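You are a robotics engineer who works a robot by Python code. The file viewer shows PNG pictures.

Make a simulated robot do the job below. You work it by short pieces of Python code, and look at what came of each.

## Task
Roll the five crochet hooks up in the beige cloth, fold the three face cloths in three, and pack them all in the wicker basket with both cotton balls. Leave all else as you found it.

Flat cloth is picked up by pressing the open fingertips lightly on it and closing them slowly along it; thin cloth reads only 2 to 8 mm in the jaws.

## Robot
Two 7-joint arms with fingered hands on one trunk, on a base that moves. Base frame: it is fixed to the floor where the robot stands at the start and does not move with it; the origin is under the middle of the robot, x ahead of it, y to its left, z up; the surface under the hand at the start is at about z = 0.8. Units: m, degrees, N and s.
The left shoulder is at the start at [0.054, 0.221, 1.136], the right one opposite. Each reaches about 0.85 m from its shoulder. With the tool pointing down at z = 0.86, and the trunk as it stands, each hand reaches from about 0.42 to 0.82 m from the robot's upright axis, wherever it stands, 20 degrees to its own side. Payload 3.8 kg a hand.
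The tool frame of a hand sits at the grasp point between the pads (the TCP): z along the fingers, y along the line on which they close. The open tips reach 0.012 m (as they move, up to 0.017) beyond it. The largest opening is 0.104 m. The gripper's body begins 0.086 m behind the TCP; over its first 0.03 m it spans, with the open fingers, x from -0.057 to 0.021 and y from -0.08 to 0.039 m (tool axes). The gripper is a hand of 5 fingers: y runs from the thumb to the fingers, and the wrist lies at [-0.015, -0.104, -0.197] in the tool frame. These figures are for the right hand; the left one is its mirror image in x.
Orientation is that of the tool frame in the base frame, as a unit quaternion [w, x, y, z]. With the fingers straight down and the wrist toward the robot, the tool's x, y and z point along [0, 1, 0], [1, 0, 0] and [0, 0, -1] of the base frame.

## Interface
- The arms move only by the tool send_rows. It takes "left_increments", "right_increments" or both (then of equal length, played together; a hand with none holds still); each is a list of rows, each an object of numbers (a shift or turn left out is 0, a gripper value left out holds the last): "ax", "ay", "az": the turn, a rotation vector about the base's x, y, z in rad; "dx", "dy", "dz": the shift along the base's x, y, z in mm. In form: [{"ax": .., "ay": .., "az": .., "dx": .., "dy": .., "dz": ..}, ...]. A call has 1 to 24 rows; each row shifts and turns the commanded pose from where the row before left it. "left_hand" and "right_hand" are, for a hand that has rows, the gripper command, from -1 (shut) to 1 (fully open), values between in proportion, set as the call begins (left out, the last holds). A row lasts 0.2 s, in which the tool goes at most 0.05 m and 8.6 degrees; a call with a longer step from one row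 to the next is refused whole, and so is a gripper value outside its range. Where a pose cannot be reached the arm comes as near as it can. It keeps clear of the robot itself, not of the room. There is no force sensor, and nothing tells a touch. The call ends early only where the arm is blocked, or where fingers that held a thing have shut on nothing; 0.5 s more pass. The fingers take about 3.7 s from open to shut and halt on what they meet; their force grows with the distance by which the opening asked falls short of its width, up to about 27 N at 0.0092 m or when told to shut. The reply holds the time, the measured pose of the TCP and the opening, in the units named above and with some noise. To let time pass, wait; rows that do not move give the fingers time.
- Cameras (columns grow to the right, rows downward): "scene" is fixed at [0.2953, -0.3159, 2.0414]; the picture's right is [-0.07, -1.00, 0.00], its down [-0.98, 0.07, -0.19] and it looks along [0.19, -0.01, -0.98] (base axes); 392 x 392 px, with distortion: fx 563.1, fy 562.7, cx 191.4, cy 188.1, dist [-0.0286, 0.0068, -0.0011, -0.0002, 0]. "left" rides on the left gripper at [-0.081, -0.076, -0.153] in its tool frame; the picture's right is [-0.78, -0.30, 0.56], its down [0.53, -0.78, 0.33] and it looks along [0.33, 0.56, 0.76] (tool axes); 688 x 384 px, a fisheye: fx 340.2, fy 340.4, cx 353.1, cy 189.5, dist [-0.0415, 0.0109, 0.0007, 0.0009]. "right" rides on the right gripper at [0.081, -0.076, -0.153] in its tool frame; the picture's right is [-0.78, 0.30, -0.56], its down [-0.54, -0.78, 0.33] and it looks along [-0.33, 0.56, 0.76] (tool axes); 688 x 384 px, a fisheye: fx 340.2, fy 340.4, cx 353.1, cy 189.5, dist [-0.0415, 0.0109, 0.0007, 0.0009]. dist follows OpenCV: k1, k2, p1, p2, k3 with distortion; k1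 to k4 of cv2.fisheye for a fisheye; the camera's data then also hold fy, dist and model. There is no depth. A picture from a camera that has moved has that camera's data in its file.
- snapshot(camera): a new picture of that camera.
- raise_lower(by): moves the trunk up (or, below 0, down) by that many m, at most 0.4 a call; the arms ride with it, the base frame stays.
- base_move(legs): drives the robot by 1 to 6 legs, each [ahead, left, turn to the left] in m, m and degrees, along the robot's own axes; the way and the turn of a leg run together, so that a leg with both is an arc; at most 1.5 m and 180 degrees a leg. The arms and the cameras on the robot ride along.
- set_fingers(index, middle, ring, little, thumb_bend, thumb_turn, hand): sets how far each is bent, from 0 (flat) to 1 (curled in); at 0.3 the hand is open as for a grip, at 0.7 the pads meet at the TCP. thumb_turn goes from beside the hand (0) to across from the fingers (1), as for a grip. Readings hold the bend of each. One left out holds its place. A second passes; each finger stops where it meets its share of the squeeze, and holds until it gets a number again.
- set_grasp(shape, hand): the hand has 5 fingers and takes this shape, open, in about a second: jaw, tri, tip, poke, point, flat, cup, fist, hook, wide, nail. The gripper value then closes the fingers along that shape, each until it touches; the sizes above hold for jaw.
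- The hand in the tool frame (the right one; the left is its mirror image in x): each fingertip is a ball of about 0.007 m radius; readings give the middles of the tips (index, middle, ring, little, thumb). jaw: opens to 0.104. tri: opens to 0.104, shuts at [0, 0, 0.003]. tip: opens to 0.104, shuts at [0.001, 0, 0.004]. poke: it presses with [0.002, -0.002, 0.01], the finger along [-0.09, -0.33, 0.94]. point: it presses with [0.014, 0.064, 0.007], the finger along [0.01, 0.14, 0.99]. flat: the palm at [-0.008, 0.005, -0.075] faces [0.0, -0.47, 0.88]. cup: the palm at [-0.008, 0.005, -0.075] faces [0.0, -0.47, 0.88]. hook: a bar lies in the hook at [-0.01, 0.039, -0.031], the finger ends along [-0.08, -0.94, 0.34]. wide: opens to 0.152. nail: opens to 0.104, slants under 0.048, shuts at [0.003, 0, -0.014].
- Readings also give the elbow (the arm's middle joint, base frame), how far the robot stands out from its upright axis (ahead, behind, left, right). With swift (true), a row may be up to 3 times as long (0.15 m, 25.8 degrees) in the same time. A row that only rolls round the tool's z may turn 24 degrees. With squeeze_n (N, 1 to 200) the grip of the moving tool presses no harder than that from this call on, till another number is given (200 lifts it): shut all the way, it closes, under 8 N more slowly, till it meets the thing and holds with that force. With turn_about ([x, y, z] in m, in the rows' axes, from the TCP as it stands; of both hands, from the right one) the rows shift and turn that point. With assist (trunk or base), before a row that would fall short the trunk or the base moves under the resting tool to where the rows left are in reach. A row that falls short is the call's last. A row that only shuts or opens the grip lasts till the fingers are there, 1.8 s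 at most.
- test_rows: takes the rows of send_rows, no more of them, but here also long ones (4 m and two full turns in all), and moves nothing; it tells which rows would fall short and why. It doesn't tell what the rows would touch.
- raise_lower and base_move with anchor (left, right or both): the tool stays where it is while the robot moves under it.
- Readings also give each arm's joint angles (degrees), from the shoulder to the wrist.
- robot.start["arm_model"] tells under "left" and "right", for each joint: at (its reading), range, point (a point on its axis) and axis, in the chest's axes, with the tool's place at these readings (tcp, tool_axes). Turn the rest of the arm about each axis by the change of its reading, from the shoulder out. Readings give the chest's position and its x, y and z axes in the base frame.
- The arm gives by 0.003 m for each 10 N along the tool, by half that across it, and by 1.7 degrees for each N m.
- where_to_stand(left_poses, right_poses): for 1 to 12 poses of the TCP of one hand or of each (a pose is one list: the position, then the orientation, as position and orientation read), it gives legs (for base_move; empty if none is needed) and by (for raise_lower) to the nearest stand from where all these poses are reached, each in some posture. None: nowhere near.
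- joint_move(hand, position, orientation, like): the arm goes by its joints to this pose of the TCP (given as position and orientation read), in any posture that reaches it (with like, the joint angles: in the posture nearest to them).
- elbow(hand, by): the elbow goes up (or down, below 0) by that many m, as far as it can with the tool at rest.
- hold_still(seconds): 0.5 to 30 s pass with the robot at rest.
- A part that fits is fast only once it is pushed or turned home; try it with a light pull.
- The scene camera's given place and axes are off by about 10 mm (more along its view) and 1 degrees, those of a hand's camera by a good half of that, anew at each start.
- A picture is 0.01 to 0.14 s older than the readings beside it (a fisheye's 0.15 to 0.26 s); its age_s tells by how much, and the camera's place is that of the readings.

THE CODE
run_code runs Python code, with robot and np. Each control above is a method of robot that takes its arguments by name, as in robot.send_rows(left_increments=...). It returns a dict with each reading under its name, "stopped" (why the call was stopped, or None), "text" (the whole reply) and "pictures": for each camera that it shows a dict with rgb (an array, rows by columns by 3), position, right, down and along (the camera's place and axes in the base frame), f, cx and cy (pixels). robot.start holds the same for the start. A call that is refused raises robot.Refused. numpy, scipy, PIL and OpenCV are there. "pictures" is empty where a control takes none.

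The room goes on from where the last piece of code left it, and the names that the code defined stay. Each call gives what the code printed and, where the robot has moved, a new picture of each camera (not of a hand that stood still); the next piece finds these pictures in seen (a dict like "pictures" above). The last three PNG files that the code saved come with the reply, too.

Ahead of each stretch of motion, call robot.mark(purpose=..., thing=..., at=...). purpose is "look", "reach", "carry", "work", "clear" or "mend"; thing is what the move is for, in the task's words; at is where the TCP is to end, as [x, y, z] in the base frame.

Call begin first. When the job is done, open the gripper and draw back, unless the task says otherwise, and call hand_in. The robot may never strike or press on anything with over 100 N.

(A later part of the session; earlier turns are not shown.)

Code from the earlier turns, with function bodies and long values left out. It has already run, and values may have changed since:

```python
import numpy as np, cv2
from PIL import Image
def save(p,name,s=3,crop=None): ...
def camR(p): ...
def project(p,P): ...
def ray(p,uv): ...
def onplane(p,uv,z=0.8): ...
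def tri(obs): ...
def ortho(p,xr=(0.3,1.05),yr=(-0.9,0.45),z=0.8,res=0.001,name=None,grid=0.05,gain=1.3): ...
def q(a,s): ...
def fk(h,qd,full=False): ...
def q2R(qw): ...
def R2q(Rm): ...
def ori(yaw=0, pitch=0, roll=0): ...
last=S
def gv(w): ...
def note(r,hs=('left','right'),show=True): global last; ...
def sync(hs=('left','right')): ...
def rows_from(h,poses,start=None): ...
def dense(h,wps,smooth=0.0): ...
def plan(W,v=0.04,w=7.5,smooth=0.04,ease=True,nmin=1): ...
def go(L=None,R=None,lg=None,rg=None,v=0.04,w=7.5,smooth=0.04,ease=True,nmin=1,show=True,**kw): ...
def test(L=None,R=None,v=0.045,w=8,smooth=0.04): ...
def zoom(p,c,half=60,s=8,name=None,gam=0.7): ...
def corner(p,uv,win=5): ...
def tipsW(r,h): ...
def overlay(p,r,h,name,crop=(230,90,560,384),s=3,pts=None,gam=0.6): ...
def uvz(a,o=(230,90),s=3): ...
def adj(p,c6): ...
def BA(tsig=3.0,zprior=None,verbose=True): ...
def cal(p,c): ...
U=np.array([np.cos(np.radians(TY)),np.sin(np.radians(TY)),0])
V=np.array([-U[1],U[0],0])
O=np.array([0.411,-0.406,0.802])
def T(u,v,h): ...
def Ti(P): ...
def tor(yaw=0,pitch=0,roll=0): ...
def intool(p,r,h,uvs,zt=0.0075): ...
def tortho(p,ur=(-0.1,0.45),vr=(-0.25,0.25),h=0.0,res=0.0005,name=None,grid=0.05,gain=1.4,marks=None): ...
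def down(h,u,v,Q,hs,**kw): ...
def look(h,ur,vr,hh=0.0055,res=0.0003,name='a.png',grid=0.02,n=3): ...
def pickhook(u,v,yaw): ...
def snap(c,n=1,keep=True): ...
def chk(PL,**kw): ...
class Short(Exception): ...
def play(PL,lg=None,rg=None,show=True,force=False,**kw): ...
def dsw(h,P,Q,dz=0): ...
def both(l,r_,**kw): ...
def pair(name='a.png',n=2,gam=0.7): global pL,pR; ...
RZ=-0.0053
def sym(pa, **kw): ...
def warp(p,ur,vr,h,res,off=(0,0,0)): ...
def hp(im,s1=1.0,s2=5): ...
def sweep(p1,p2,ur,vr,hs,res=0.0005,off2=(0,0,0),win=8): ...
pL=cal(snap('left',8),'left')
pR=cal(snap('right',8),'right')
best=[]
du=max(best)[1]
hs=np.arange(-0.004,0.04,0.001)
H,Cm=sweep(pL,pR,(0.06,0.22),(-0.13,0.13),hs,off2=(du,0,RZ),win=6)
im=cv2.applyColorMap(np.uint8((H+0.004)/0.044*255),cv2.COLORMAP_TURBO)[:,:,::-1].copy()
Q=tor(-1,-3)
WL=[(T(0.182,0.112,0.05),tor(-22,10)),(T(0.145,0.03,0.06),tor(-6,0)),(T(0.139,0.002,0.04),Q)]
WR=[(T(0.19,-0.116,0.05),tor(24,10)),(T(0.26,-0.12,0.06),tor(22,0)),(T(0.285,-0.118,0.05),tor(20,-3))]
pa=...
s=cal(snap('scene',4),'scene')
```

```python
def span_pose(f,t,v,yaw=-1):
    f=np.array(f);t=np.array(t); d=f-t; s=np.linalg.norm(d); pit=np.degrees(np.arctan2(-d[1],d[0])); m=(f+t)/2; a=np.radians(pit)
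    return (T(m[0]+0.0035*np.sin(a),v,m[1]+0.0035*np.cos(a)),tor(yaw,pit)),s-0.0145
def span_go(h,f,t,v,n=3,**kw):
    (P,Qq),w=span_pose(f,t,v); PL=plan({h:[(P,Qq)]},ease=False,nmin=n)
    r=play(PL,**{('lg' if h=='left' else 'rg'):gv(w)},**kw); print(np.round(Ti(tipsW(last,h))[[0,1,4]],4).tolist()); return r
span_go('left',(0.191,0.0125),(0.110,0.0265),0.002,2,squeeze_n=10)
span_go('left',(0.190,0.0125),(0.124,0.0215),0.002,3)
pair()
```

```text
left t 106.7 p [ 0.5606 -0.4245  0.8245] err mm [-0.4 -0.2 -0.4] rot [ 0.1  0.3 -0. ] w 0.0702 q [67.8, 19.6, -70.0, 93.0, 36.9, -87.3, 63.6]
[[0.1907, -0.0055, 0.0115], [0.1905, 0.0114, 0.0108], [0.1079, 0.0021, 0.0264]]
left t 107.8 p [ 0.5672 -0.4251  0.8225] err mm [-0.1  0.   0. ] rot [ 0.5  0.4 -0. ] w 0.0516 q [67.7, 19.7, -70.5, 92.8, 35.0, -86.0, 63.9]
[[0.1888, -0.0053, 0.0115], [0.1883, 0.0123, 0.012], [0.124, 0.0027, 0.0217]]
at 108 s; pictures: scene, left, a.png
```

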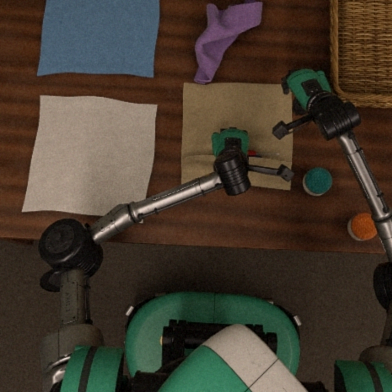

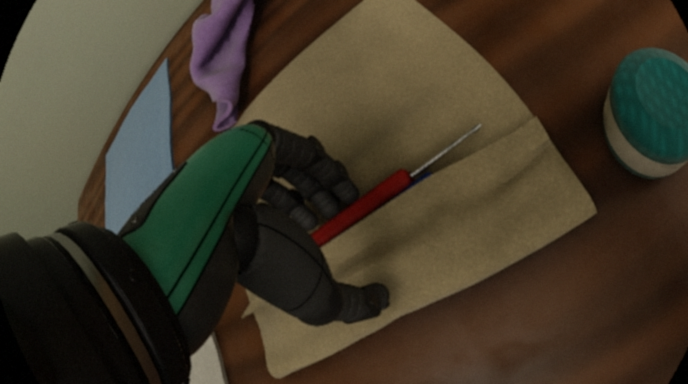

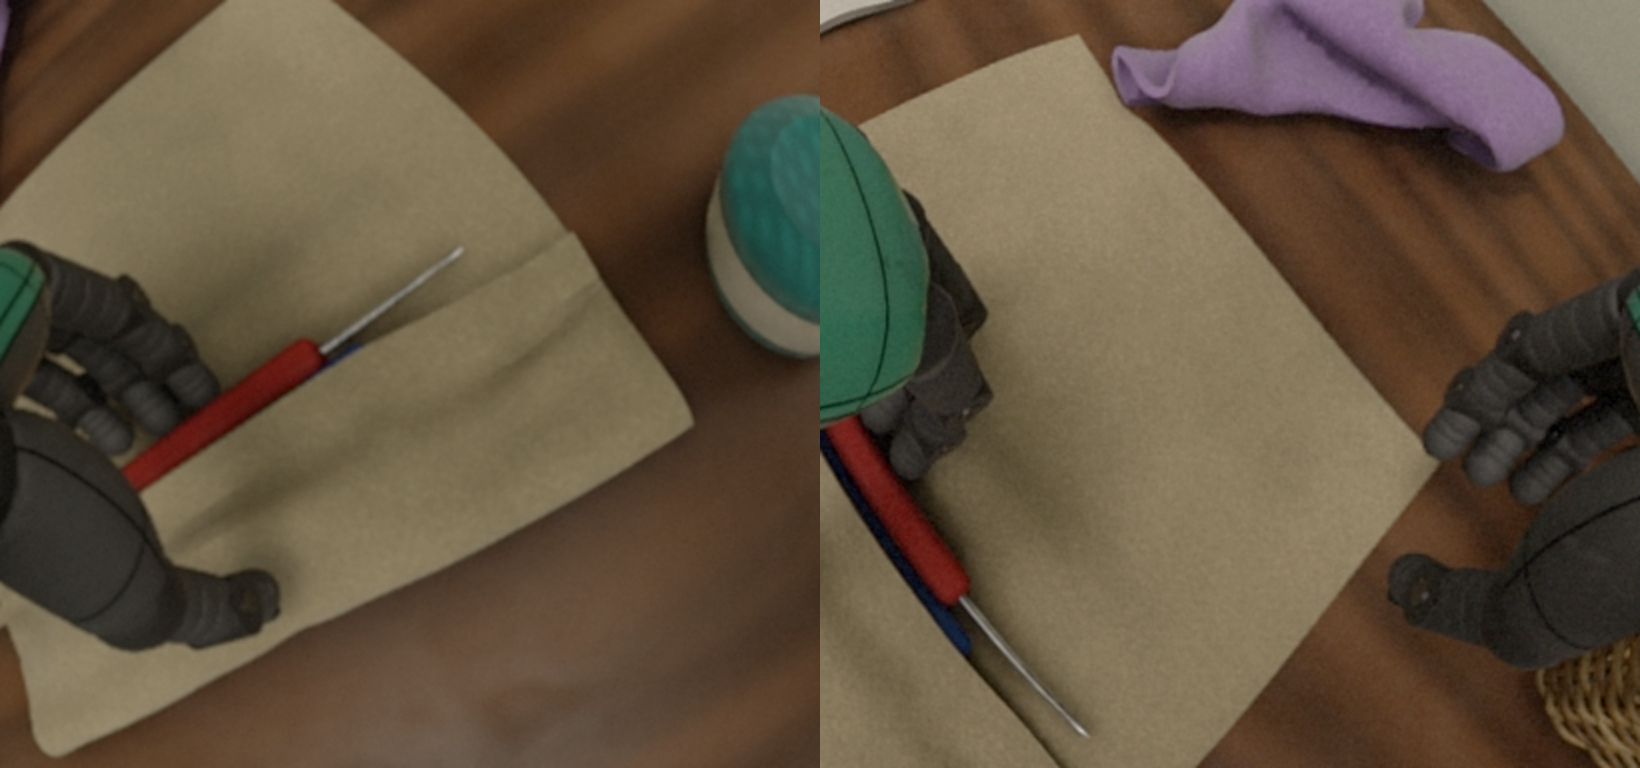

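```python
span_go('left',(0.191,0.013),(0.140,0.0197),0.002,3)
pair()
```

```text
left t 109.2 p [ 0.5749 -0.4268  0.8236] err mm [-0.8 -0.5  1.8] rot [ 0.4  0.4 -0. ] w 0.041 q [68.1, 19.0, -70.3, 90.9, 35.0, -85.2, 63.0]
[[0.19, -0.0049, 0.0142], [0.1915, 0.0115, 0.0138], [0.1339, 0.0028, 0.0231]]
at 109 s; pictures: scene, left, a.png
```

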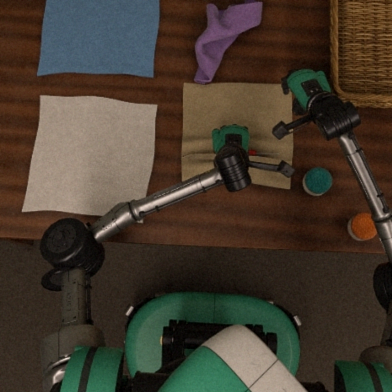

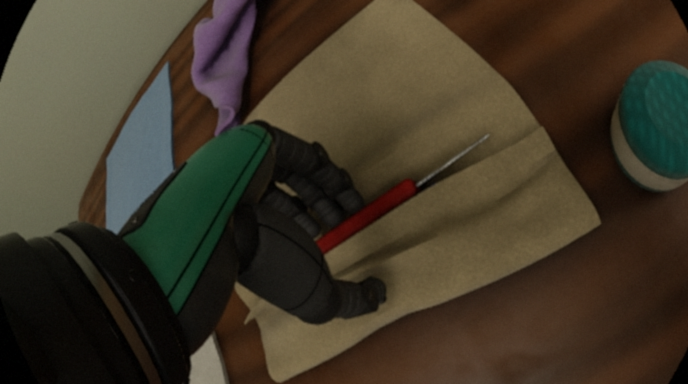

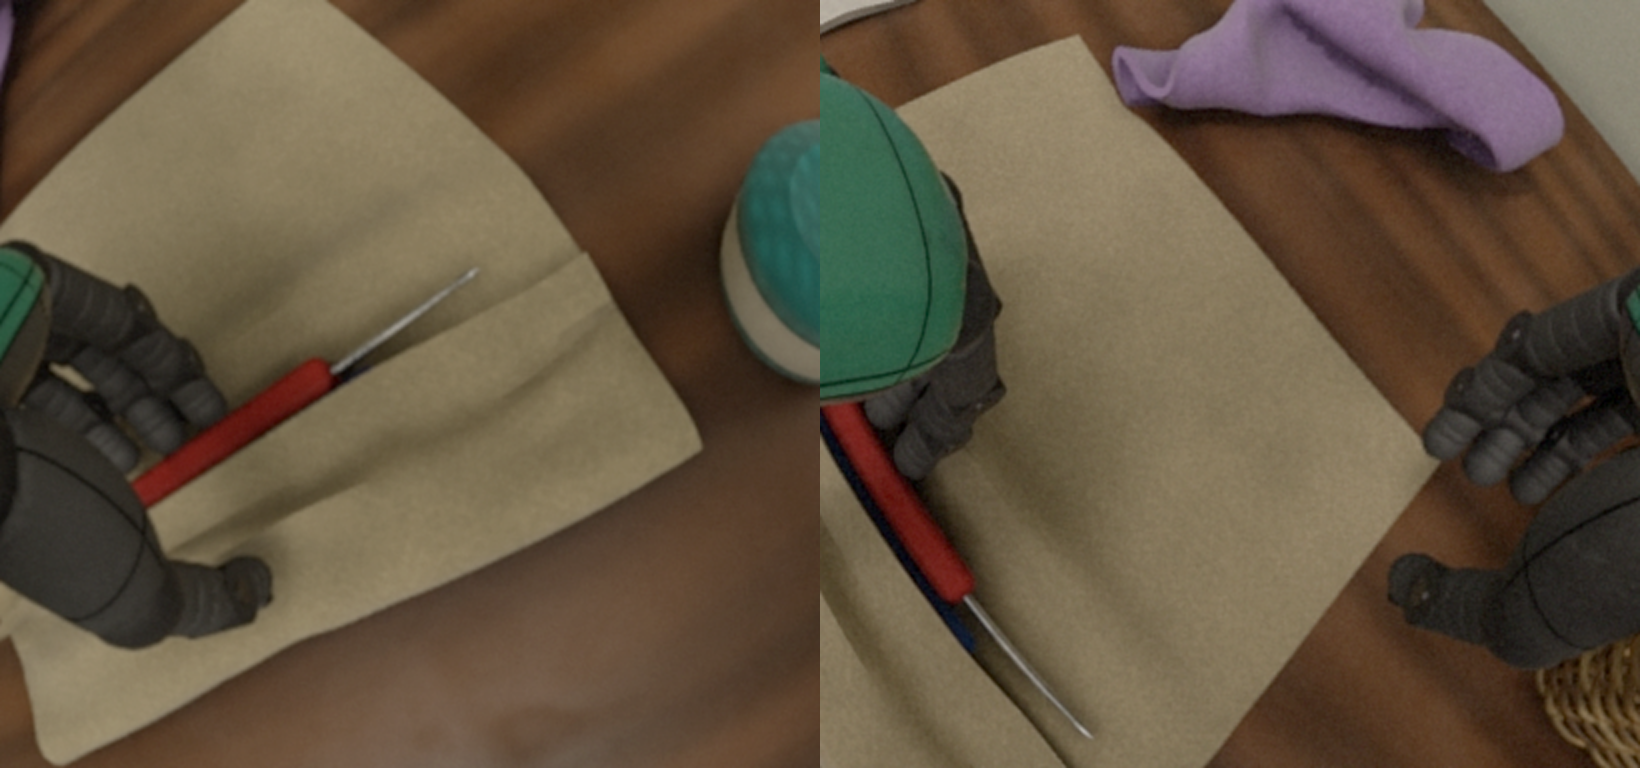

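```python
span_go('left',(0.190,0.027),(0.135,0.0222),0.002,2,squeeze_n=200)
span_go('left',(0.166,0.0235),(0.134,0.0222),0.002,4)
pair()
```

```text
left t 111.1 p [ 0.5721 -0.4262  0.8298] err mm [ 0.1 -0.4 -0.3] rot [0.3 0.3 0. ] w 0.0424 q [65.8, 23.0, -73.8, 101.0, 21.4, -83.2, 70.8]
[[0.1909, -0.0045, 0.0248], [0.1893, 0.012, 0.0261], [0.1319, 0.0027, 0.0232]]
left t 112.5 p [ 0.5592 -0.4242  0.8288] err mm [-0.6 -0.1  0.5] rot [ 0.   0.  -0.1] w 0.0173 q [65.2, 23.4, -73.1, 102.5, 23.3, -84.9, 70.5]
[[0.165, -0.0038, 0.0239], [0.1654, 0.0125, 0.0234], [0.1332, 0.0022, 0.0236]]
at 112 s; pictures: scene, left, a.png
```

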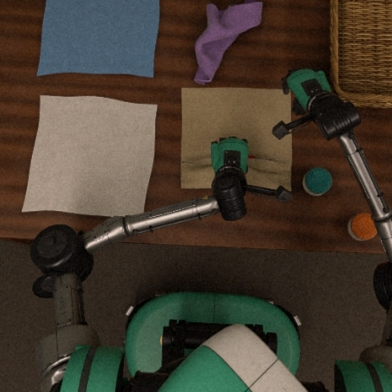

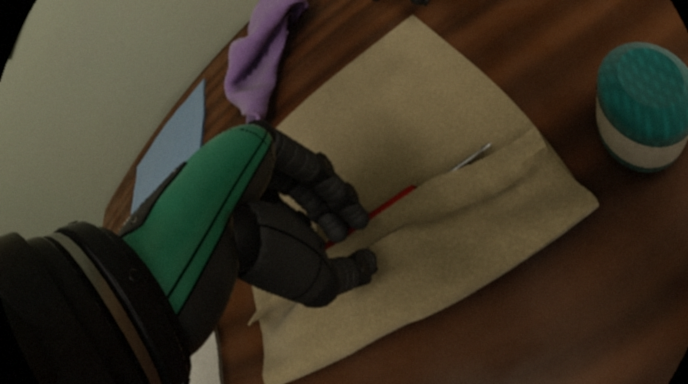

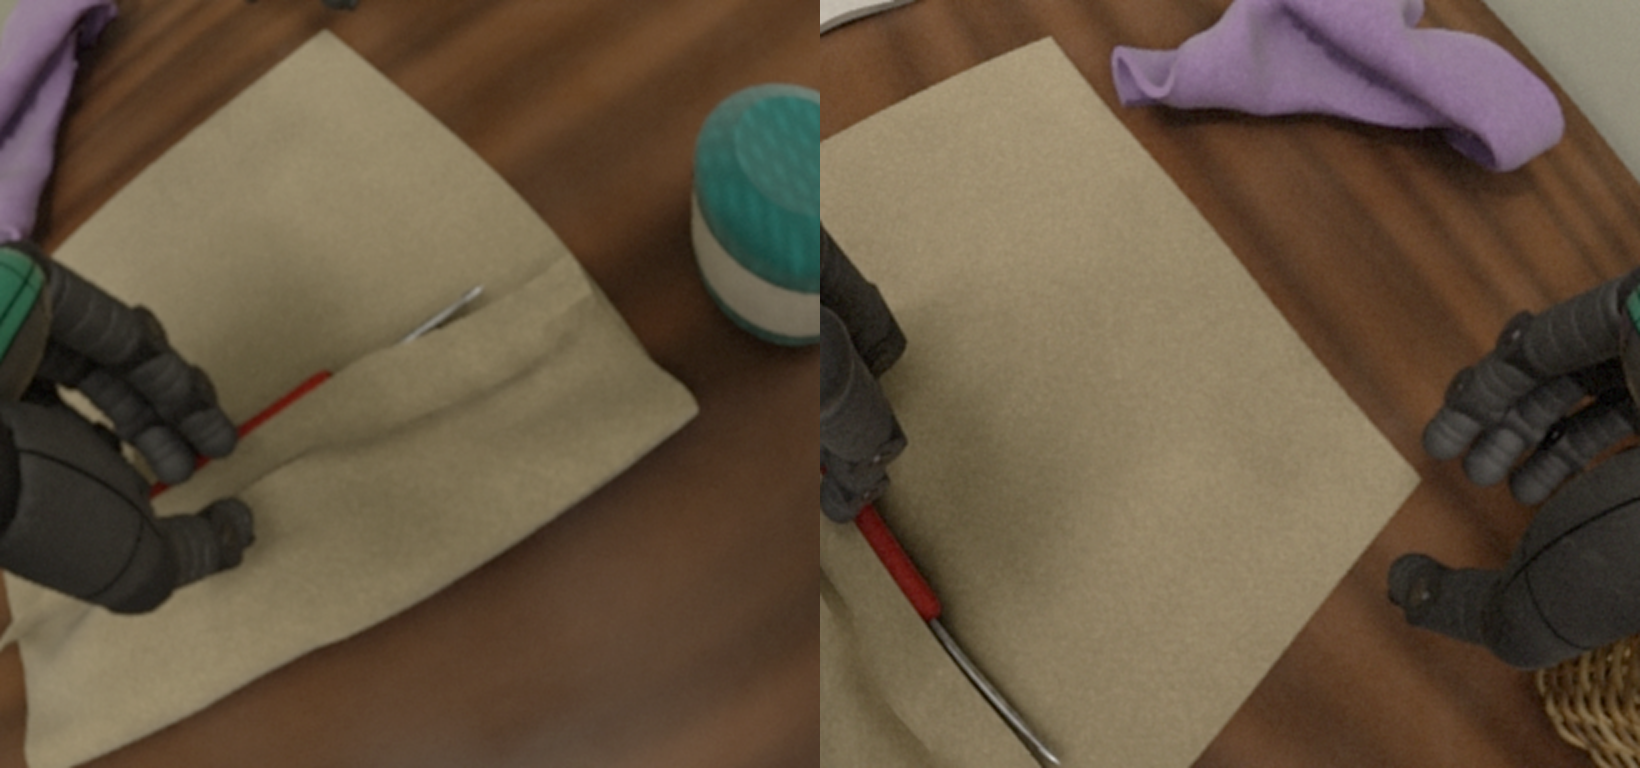

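```python
Q=tor(-1,-2)
r=play({'left':[(T(u,0.002,h),Q) for u,h in [(0.150,0.0255),(0.152,0.0255),(0.154,0.0255),(0.156,0.0255),(0.157,0.0255),(0.157,0.0255)]]},lg=-1)
r=play({'left':[(T(u,0.002,h),Q) for u,h in [(0.158,0.031),(0.161,0.038)]]})
pair()
```

```text
left t 114.2 p [ 0.566  -0.426   0.8287] err mm [-0.9 -0.9  1.2] rot [-0.1  0.3 -0.1] w 0.0 q [66.3, 22.9, -73.6, 100.4, 24.9, -83.8, 70.1]
left t 115.1 p [ 0.5705 -0.426   0.8398] err mm [-0.3 -0.4 -0.2] rot [ 0.1  0.3 -0.1] w 0.0 q [67.2, 22.6, -72.6, 100.3, 25.9, -84.6, 69.2]
at 115 s; pictures: scene, left, a.png
```

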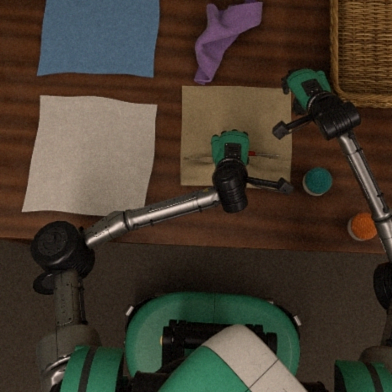

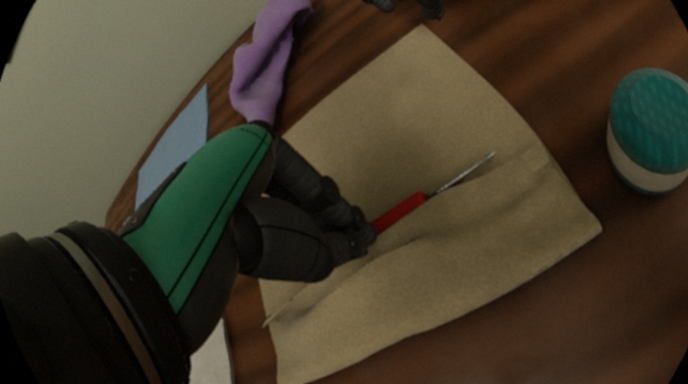

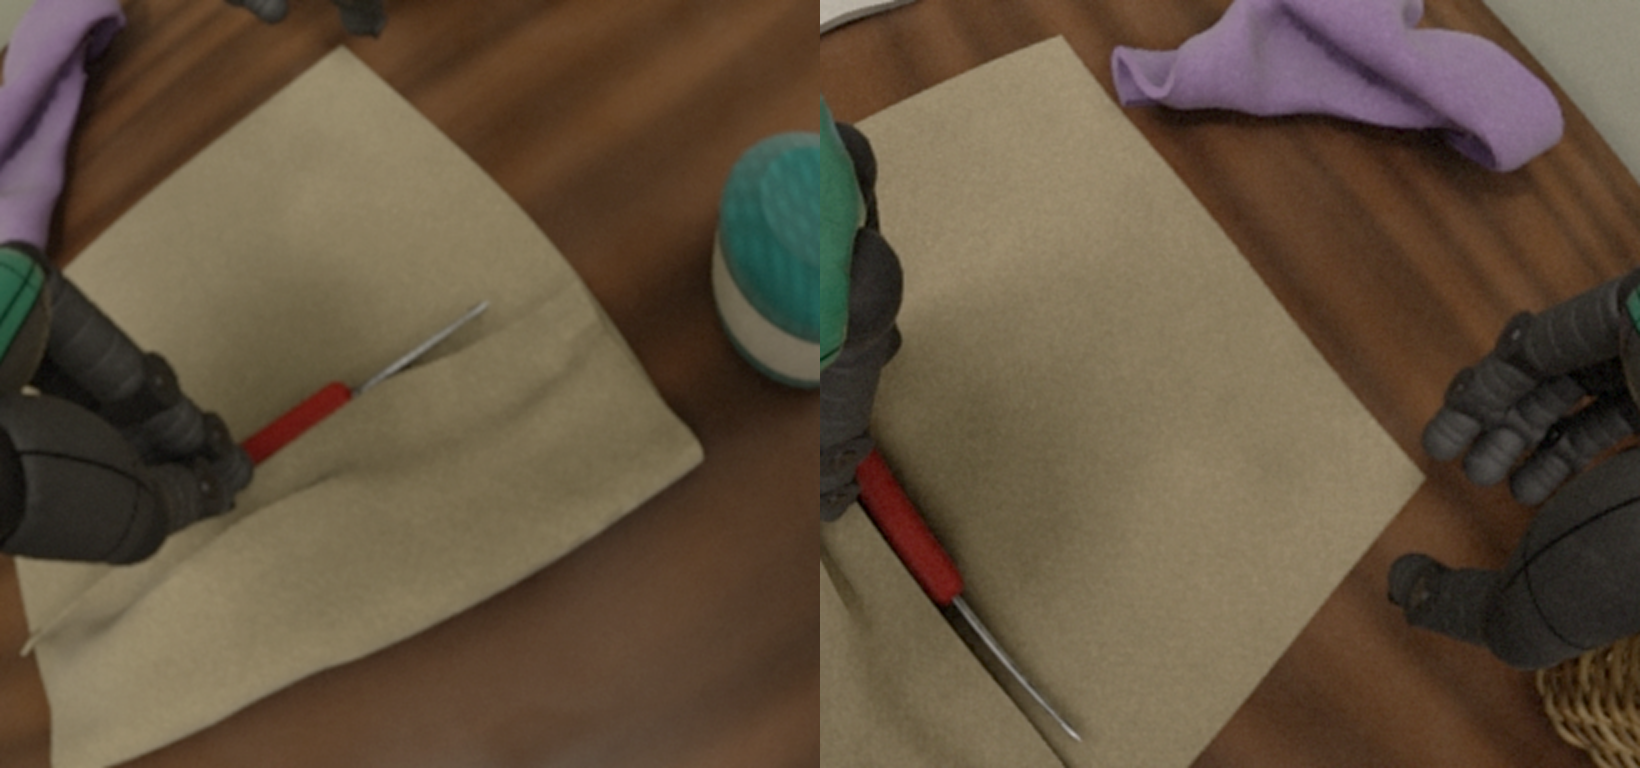

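```python
robot.mark(purpose='mend',thing='flap of the beige cloth',at=list(T(0.132,0.108,0.014)))
WL=[(T(0.15,0.05,0.055),tor(-1,-2)),(T(0.134,0.105,0.055),tor(-3,-3)),(T(0.132,0.108,0.042),tor(-3,-3))]
WR=[(T(0.20,-0.114,0.055),tor(18,-3)),(T(0.135,-0.11,0.05),tor(15,-3)),(T(0.128,-0.108,0.037),tor(15,-3))]
r=go(L=WL,R=WR,lg=gv(0.028),rg=gv(0.028),v=0.024)
pL=look('left',(0.05,0.22),(-0.14,0.16),0.004,name='a.png'); pR=look('right',(0.05,0.22),(-0.16,0.14),-0.002,name='b.png'); pair('c.png')
```

```text
left t 117.4 p [ 0.5561 -0.3172  0.8439] err mm [-0.2 -0.5 -0.1] rot [ 0.4  0.4 -0.2] w 0.027 q [62.8, 44.7, -69.0, 117.7, 29.7, -79.1, 65.4]
right t 117.4 p [ 0.5231 -0.5304  0.8389] err mm [-0.3 -0.2 -0.1] rot [ 0.1 -0.1  0. ] w 0.0273 q [37.6, 41.5, -40.7, 119.4, 29.0, -75.4, 36.3]
at 117 s; pictures: scene, right, left, a.png, b.png, c.png
```

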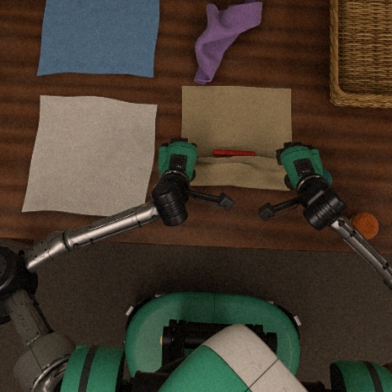

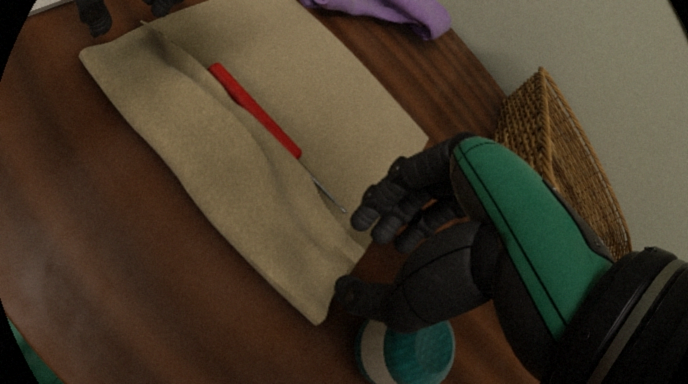

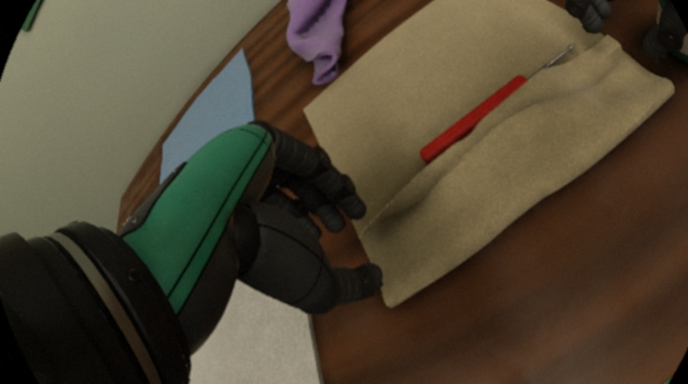

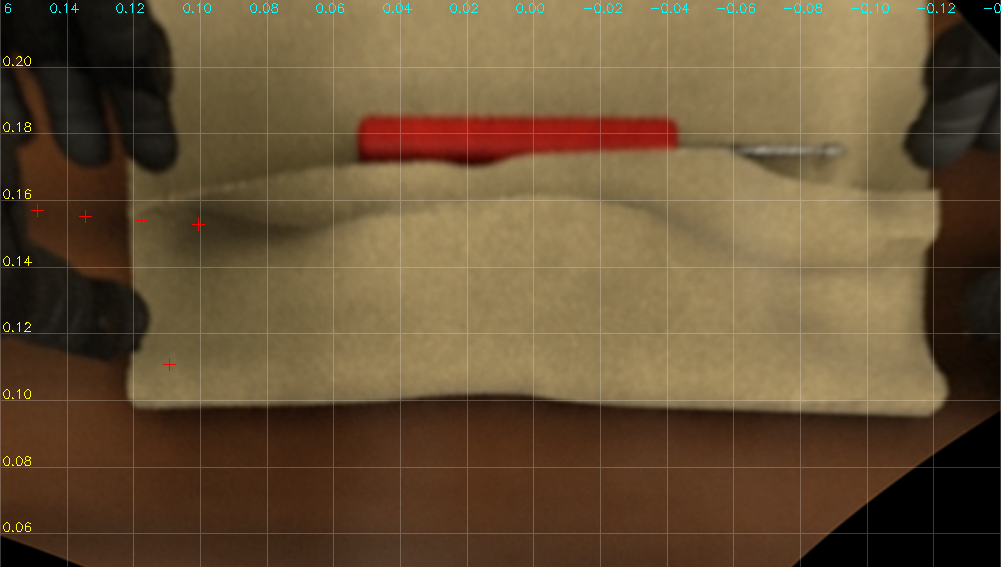

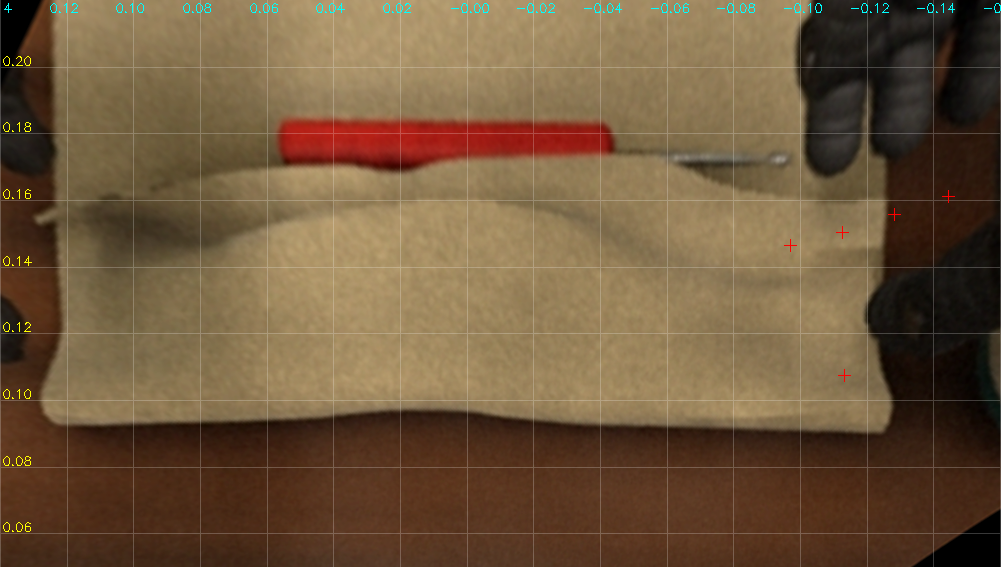

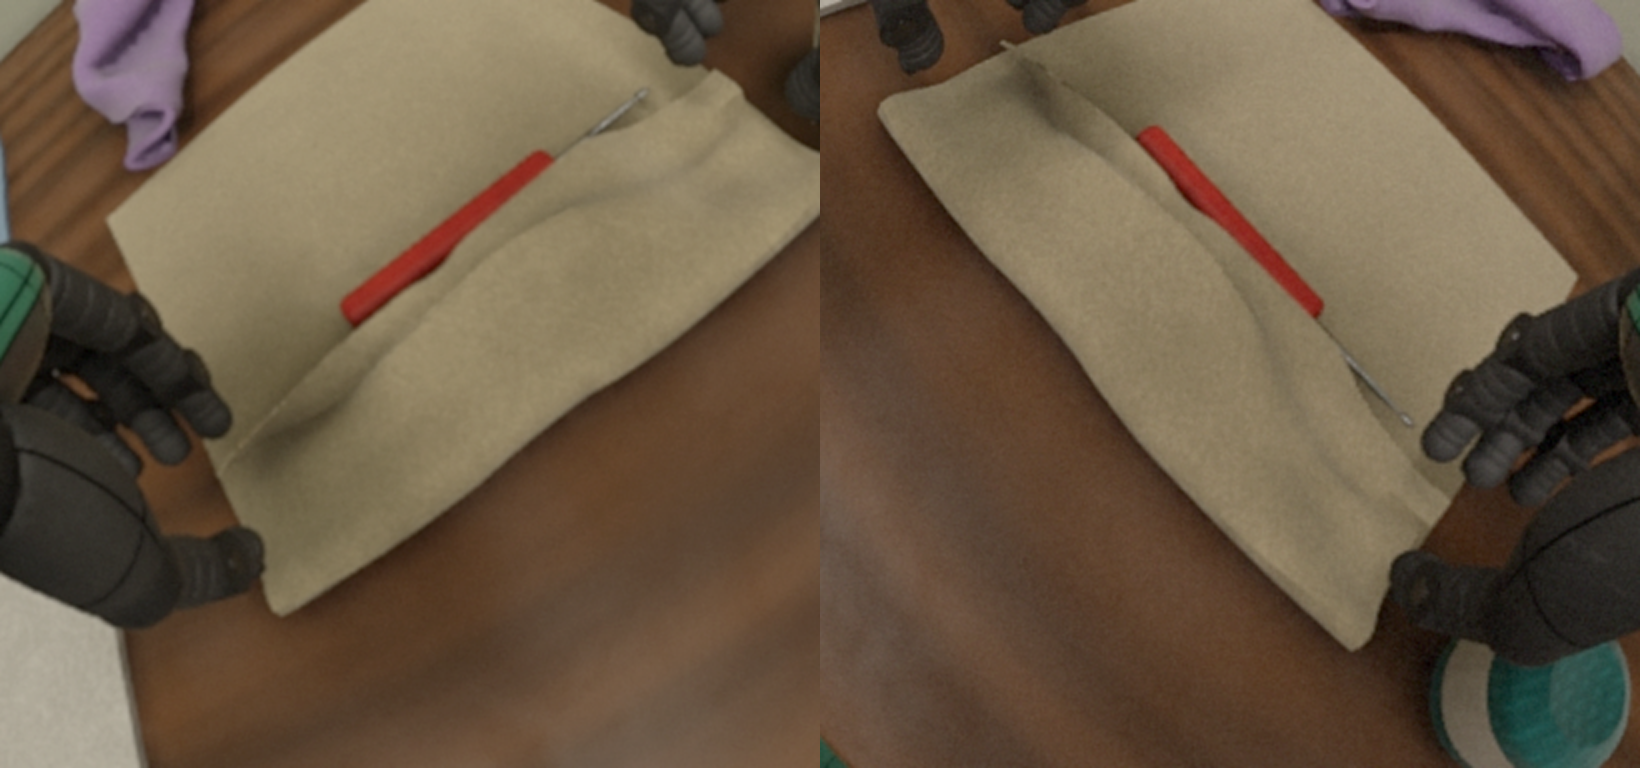

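```python
def shift(p,d):
    p=dict(p); p['position']=p['position']+d[0]*U+d[1]*V+np.array([0,0,d[2]]); return p
pRs=shift(pR,(0.005,0,0.0053))
a=zoom(pL,(375,225),40,8); b=zoom(pR,(150,30),40,8); c=zoom(pL,(605,45),40,8); d=zoom(pR,(355,250),40,8)
Image.fromarray(np.vstack([np.hstack([a,b]),np.hstack([c,d])])).save('a.png')
for nm,l,r_ in [('left corner',(363.5,232.5),(141,21)),('right corner',(606,35),(367,249)),('left fold',(391,307),(79,53)),('red end',(424,157),(215,65))]:
    X,e=tri([(pL,l),(pRs,r_)]); print(nm,np.round(Ti(X),4),np.round(e,4))
```

```text
left corner [0.142  0.1058 0.0275] [0.0001 0.0001]
right corner [ 0.1728 -0.1298 -0.0072] [0.002 0.002]
left fold [0.094  0.1128 0.0172] [0.0002 0.0002]
red end [0.1755 0.0503 0.0106] [0.0021 0.0021]
at 117 s; pictures: a.png
```

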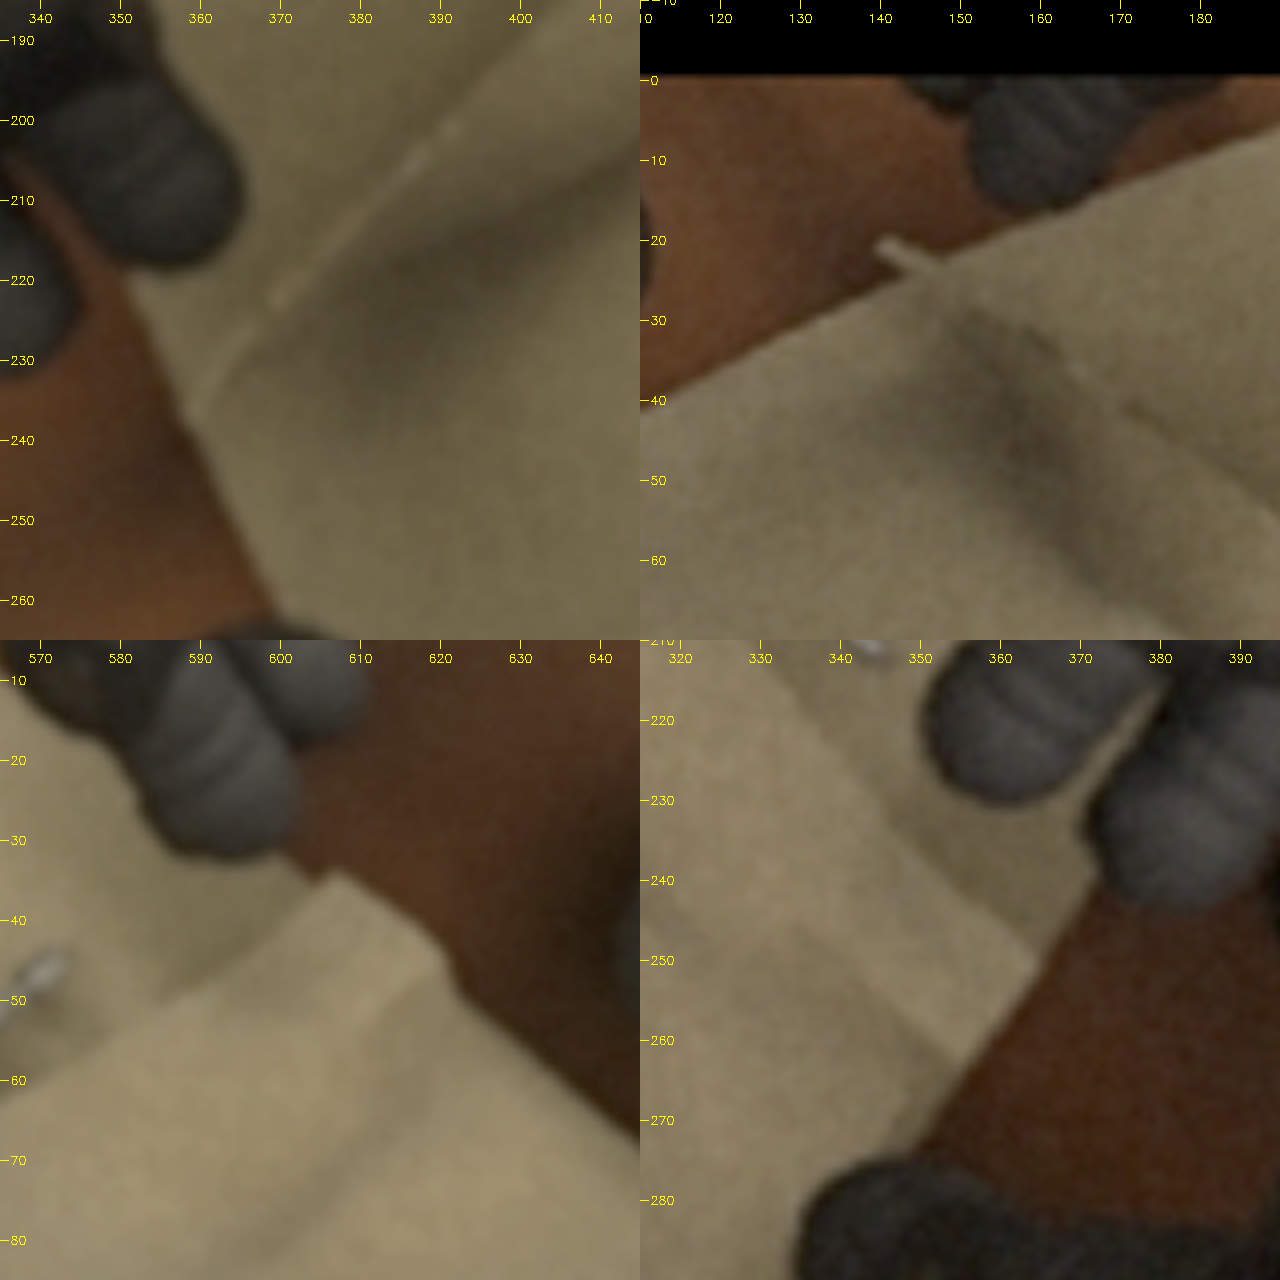

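```python
QL,QR=tor(-3,-3),tor(12,-3)
r=both([((0.142,0.106,0.040),QL),((0.148,0.105,0.031),QL),((0.149,0.105,0.022),QL),((0.149,0.105,0.0185),QL)],
       [((0.132,-0.109,0.030),QR),((0.135,-0.109,0.020),QR),((0.136,-0.109,0.012),QR),((0.136,-0.109,0.0078),QR)])
pair()
```

```text
left t 118.5 p [ 0.5725 -0.3219  0.8201] err mm [-0.2  0.  -0.4] rot [ 0.5  0.3 -0.1] w 0.027 q [61.6, 42.3, -69.9, 112.3, 27.6, -75.6, 64.4]
right t 118.5 p [ 0.532  -0.5322  0.8098] err mm [ 0.8  0.  -0. ] rot [0.  0.1 0.2] w 0.0273 q [36.1, 39.6, -42.2, 115.4, 24.7, -72.9, 38.2]
at 119 s; pictures: scene, right, left, a.png
```

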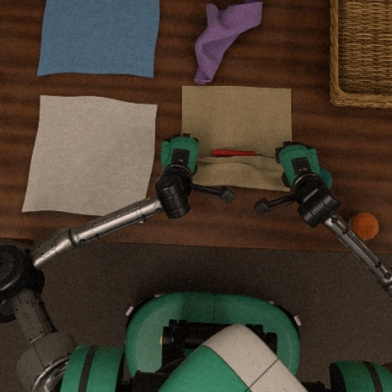

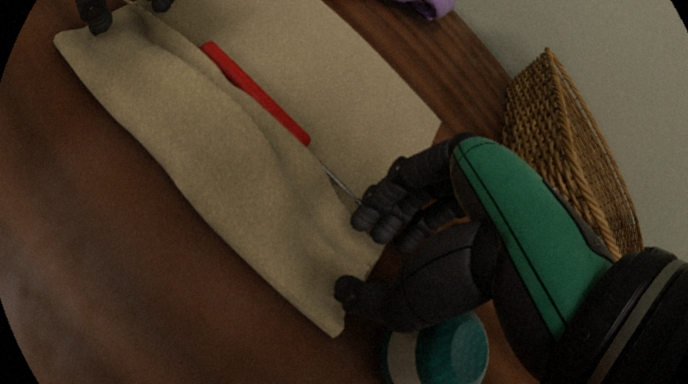

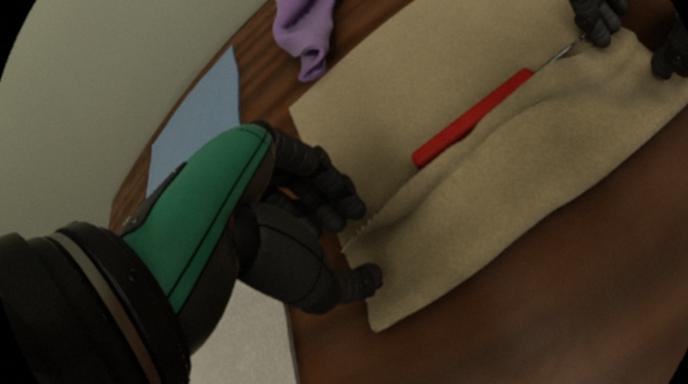

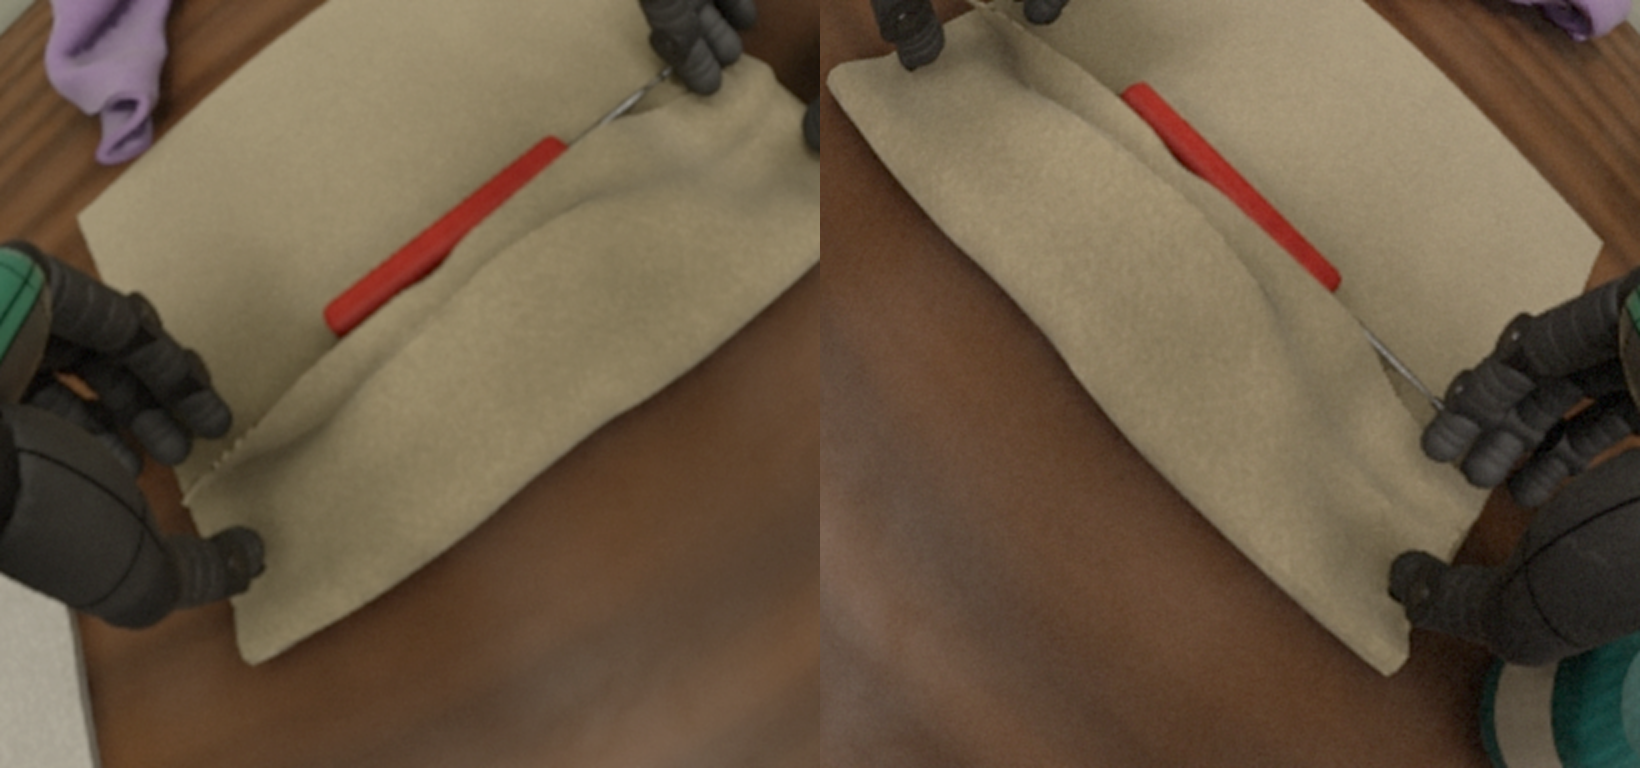

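```python
r=both([((0.149,0.105,0.0185),QL)]*6,[((0.136,-0.109,0.0072),QR)]*6,lg=-1,rg=-1)
r=both([((0.150,0.105,0.024),QL),((0.152,0.106,0.031),QL),((0.154,0.106,0.037),QL)],[((0.137,-0.109,0.013),QR),((0.140,-0.110,0.022),QR),((0.144,-0.111,0.030),QR)])
pair()
```

```text
left t 121.5 p [ 0.5725 -0.3219  0.8206] err mm [-0.2  0.   0.1] rot [ 0.5  0.3 -0.1] w 0.0 q [61.6, 42.4, -69.9, 112.3, 27.6, -75.6, 64.4]
right t 121.5 p [ 0.5312 -0.5322  0.8093] err mm [0.  0.  0.1] rot [0.  0.1 0.2] w 0.0 q [36.0, 39.7, -42.2, 115.5, 24.6, -72.9, 38.3]
left t 122.6 p [ 0.5775 -0.3217  0.839 ] err mm [-0.3 -0.1 -0. ] rot [ 0.4  0.4 -0.1] w 0.0 q [63.1, 42.2, -68.4, 112.5, 29.9, -77.2, 63.0]
right t 122.6 p [ 0.5384 -0.5352  0.8318] err mm [-0.4  0.1 -0.2] rot [0.  0.2 0.2] w 0.0 q [38.6, 39.2, -40.9, 115.6, 27.2, -75.6, 37.1]
at 123 s; pictures: scene, right, left, a.png
```

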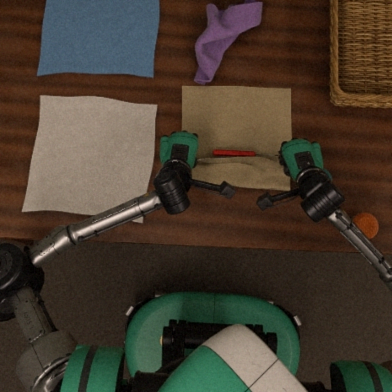

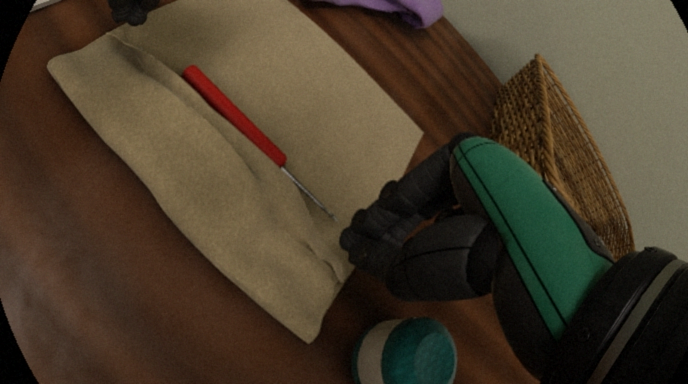

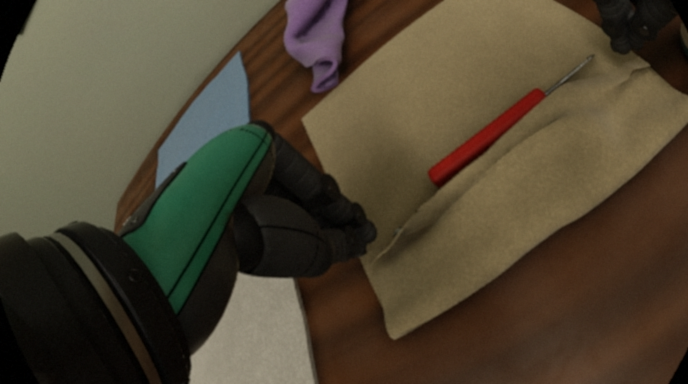

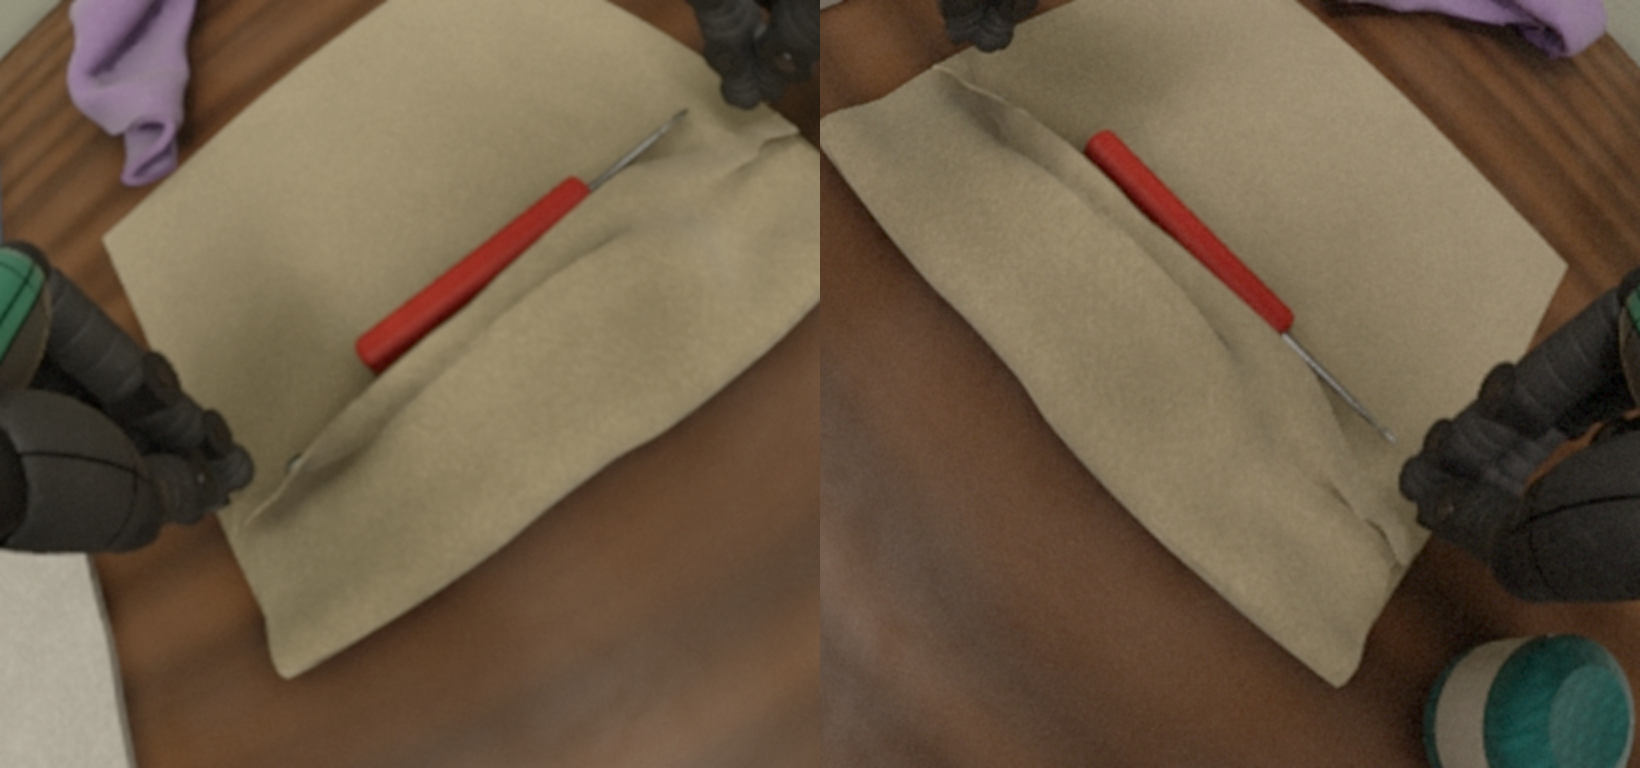

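```python
print(last['left_bend'],last['left_fingertips'],last['right_bend'],last['right_fingertips'])
r=both([((0.152,0.103,0.042),QL)]*5,[((0.140,-0.110,0.032),QR)]*5,lg=gv(0.024),rg=gv(0.026))
pL=look('left',(0.05,0.22),(-0.14,0.16),0.004,name='a.png'); pR=cal(snap('right',3),'right'); pRs=shift(pR,(0.005,0,0.0053))
a=zoom(pL,(375,240),45,8); b=zoom(pR,(130,45),45,8); c=zoom(pL,(630,75),45,8); d=zoom(pR,(330,255),45,8)
Image.fromarray(np.vstack([np.hstack([a,b]),np.hstack([c,d])])).save('b.png')
```

```text
[0.68, 0.71, 0.71, 0.72, 0.7, 1.0] [[-0.0067, 0.0055, 0.0045], [0.011, 0.0025, 0.0043], [0.028, 0.0006, 0.0002], [0.0427, 0.0032, -0.0133], [0.0006, -0.0012, 0.0027]] [0.68, 0.72, 0.71, 0.71, 0.7, 1.0] [[0.0083, 0.0062, 0.0043], [-0.0092, 0.0005, 0.003], [-0.0276, 0.0026, 0.0008], [-0.0419, 0.0035, -0.013], [0.0009, 0.0017, 0.001]]
left t 124.3 p [ 0.5753 -0.3238  0.8437] err mm [-0.1  0.5 -0.3] rot [ 0.4  0.4 -0.1] w 0.0254 q [63.4, 42.0, -68.2, 113.1, 30.1, -78.1, 63.2]
right t 124.3 p [ 0.5349 -0.5341  0.8338] err mm [-0.1 -0.3 -0.2] rot [0.  0.1 0.1] w 0.0275 q [38.3, 39.5, -40.9, 116.6, 27.1, -76.1, 37.5]
at 124 s; pictures: scene, right, left, a.png, b.png
```

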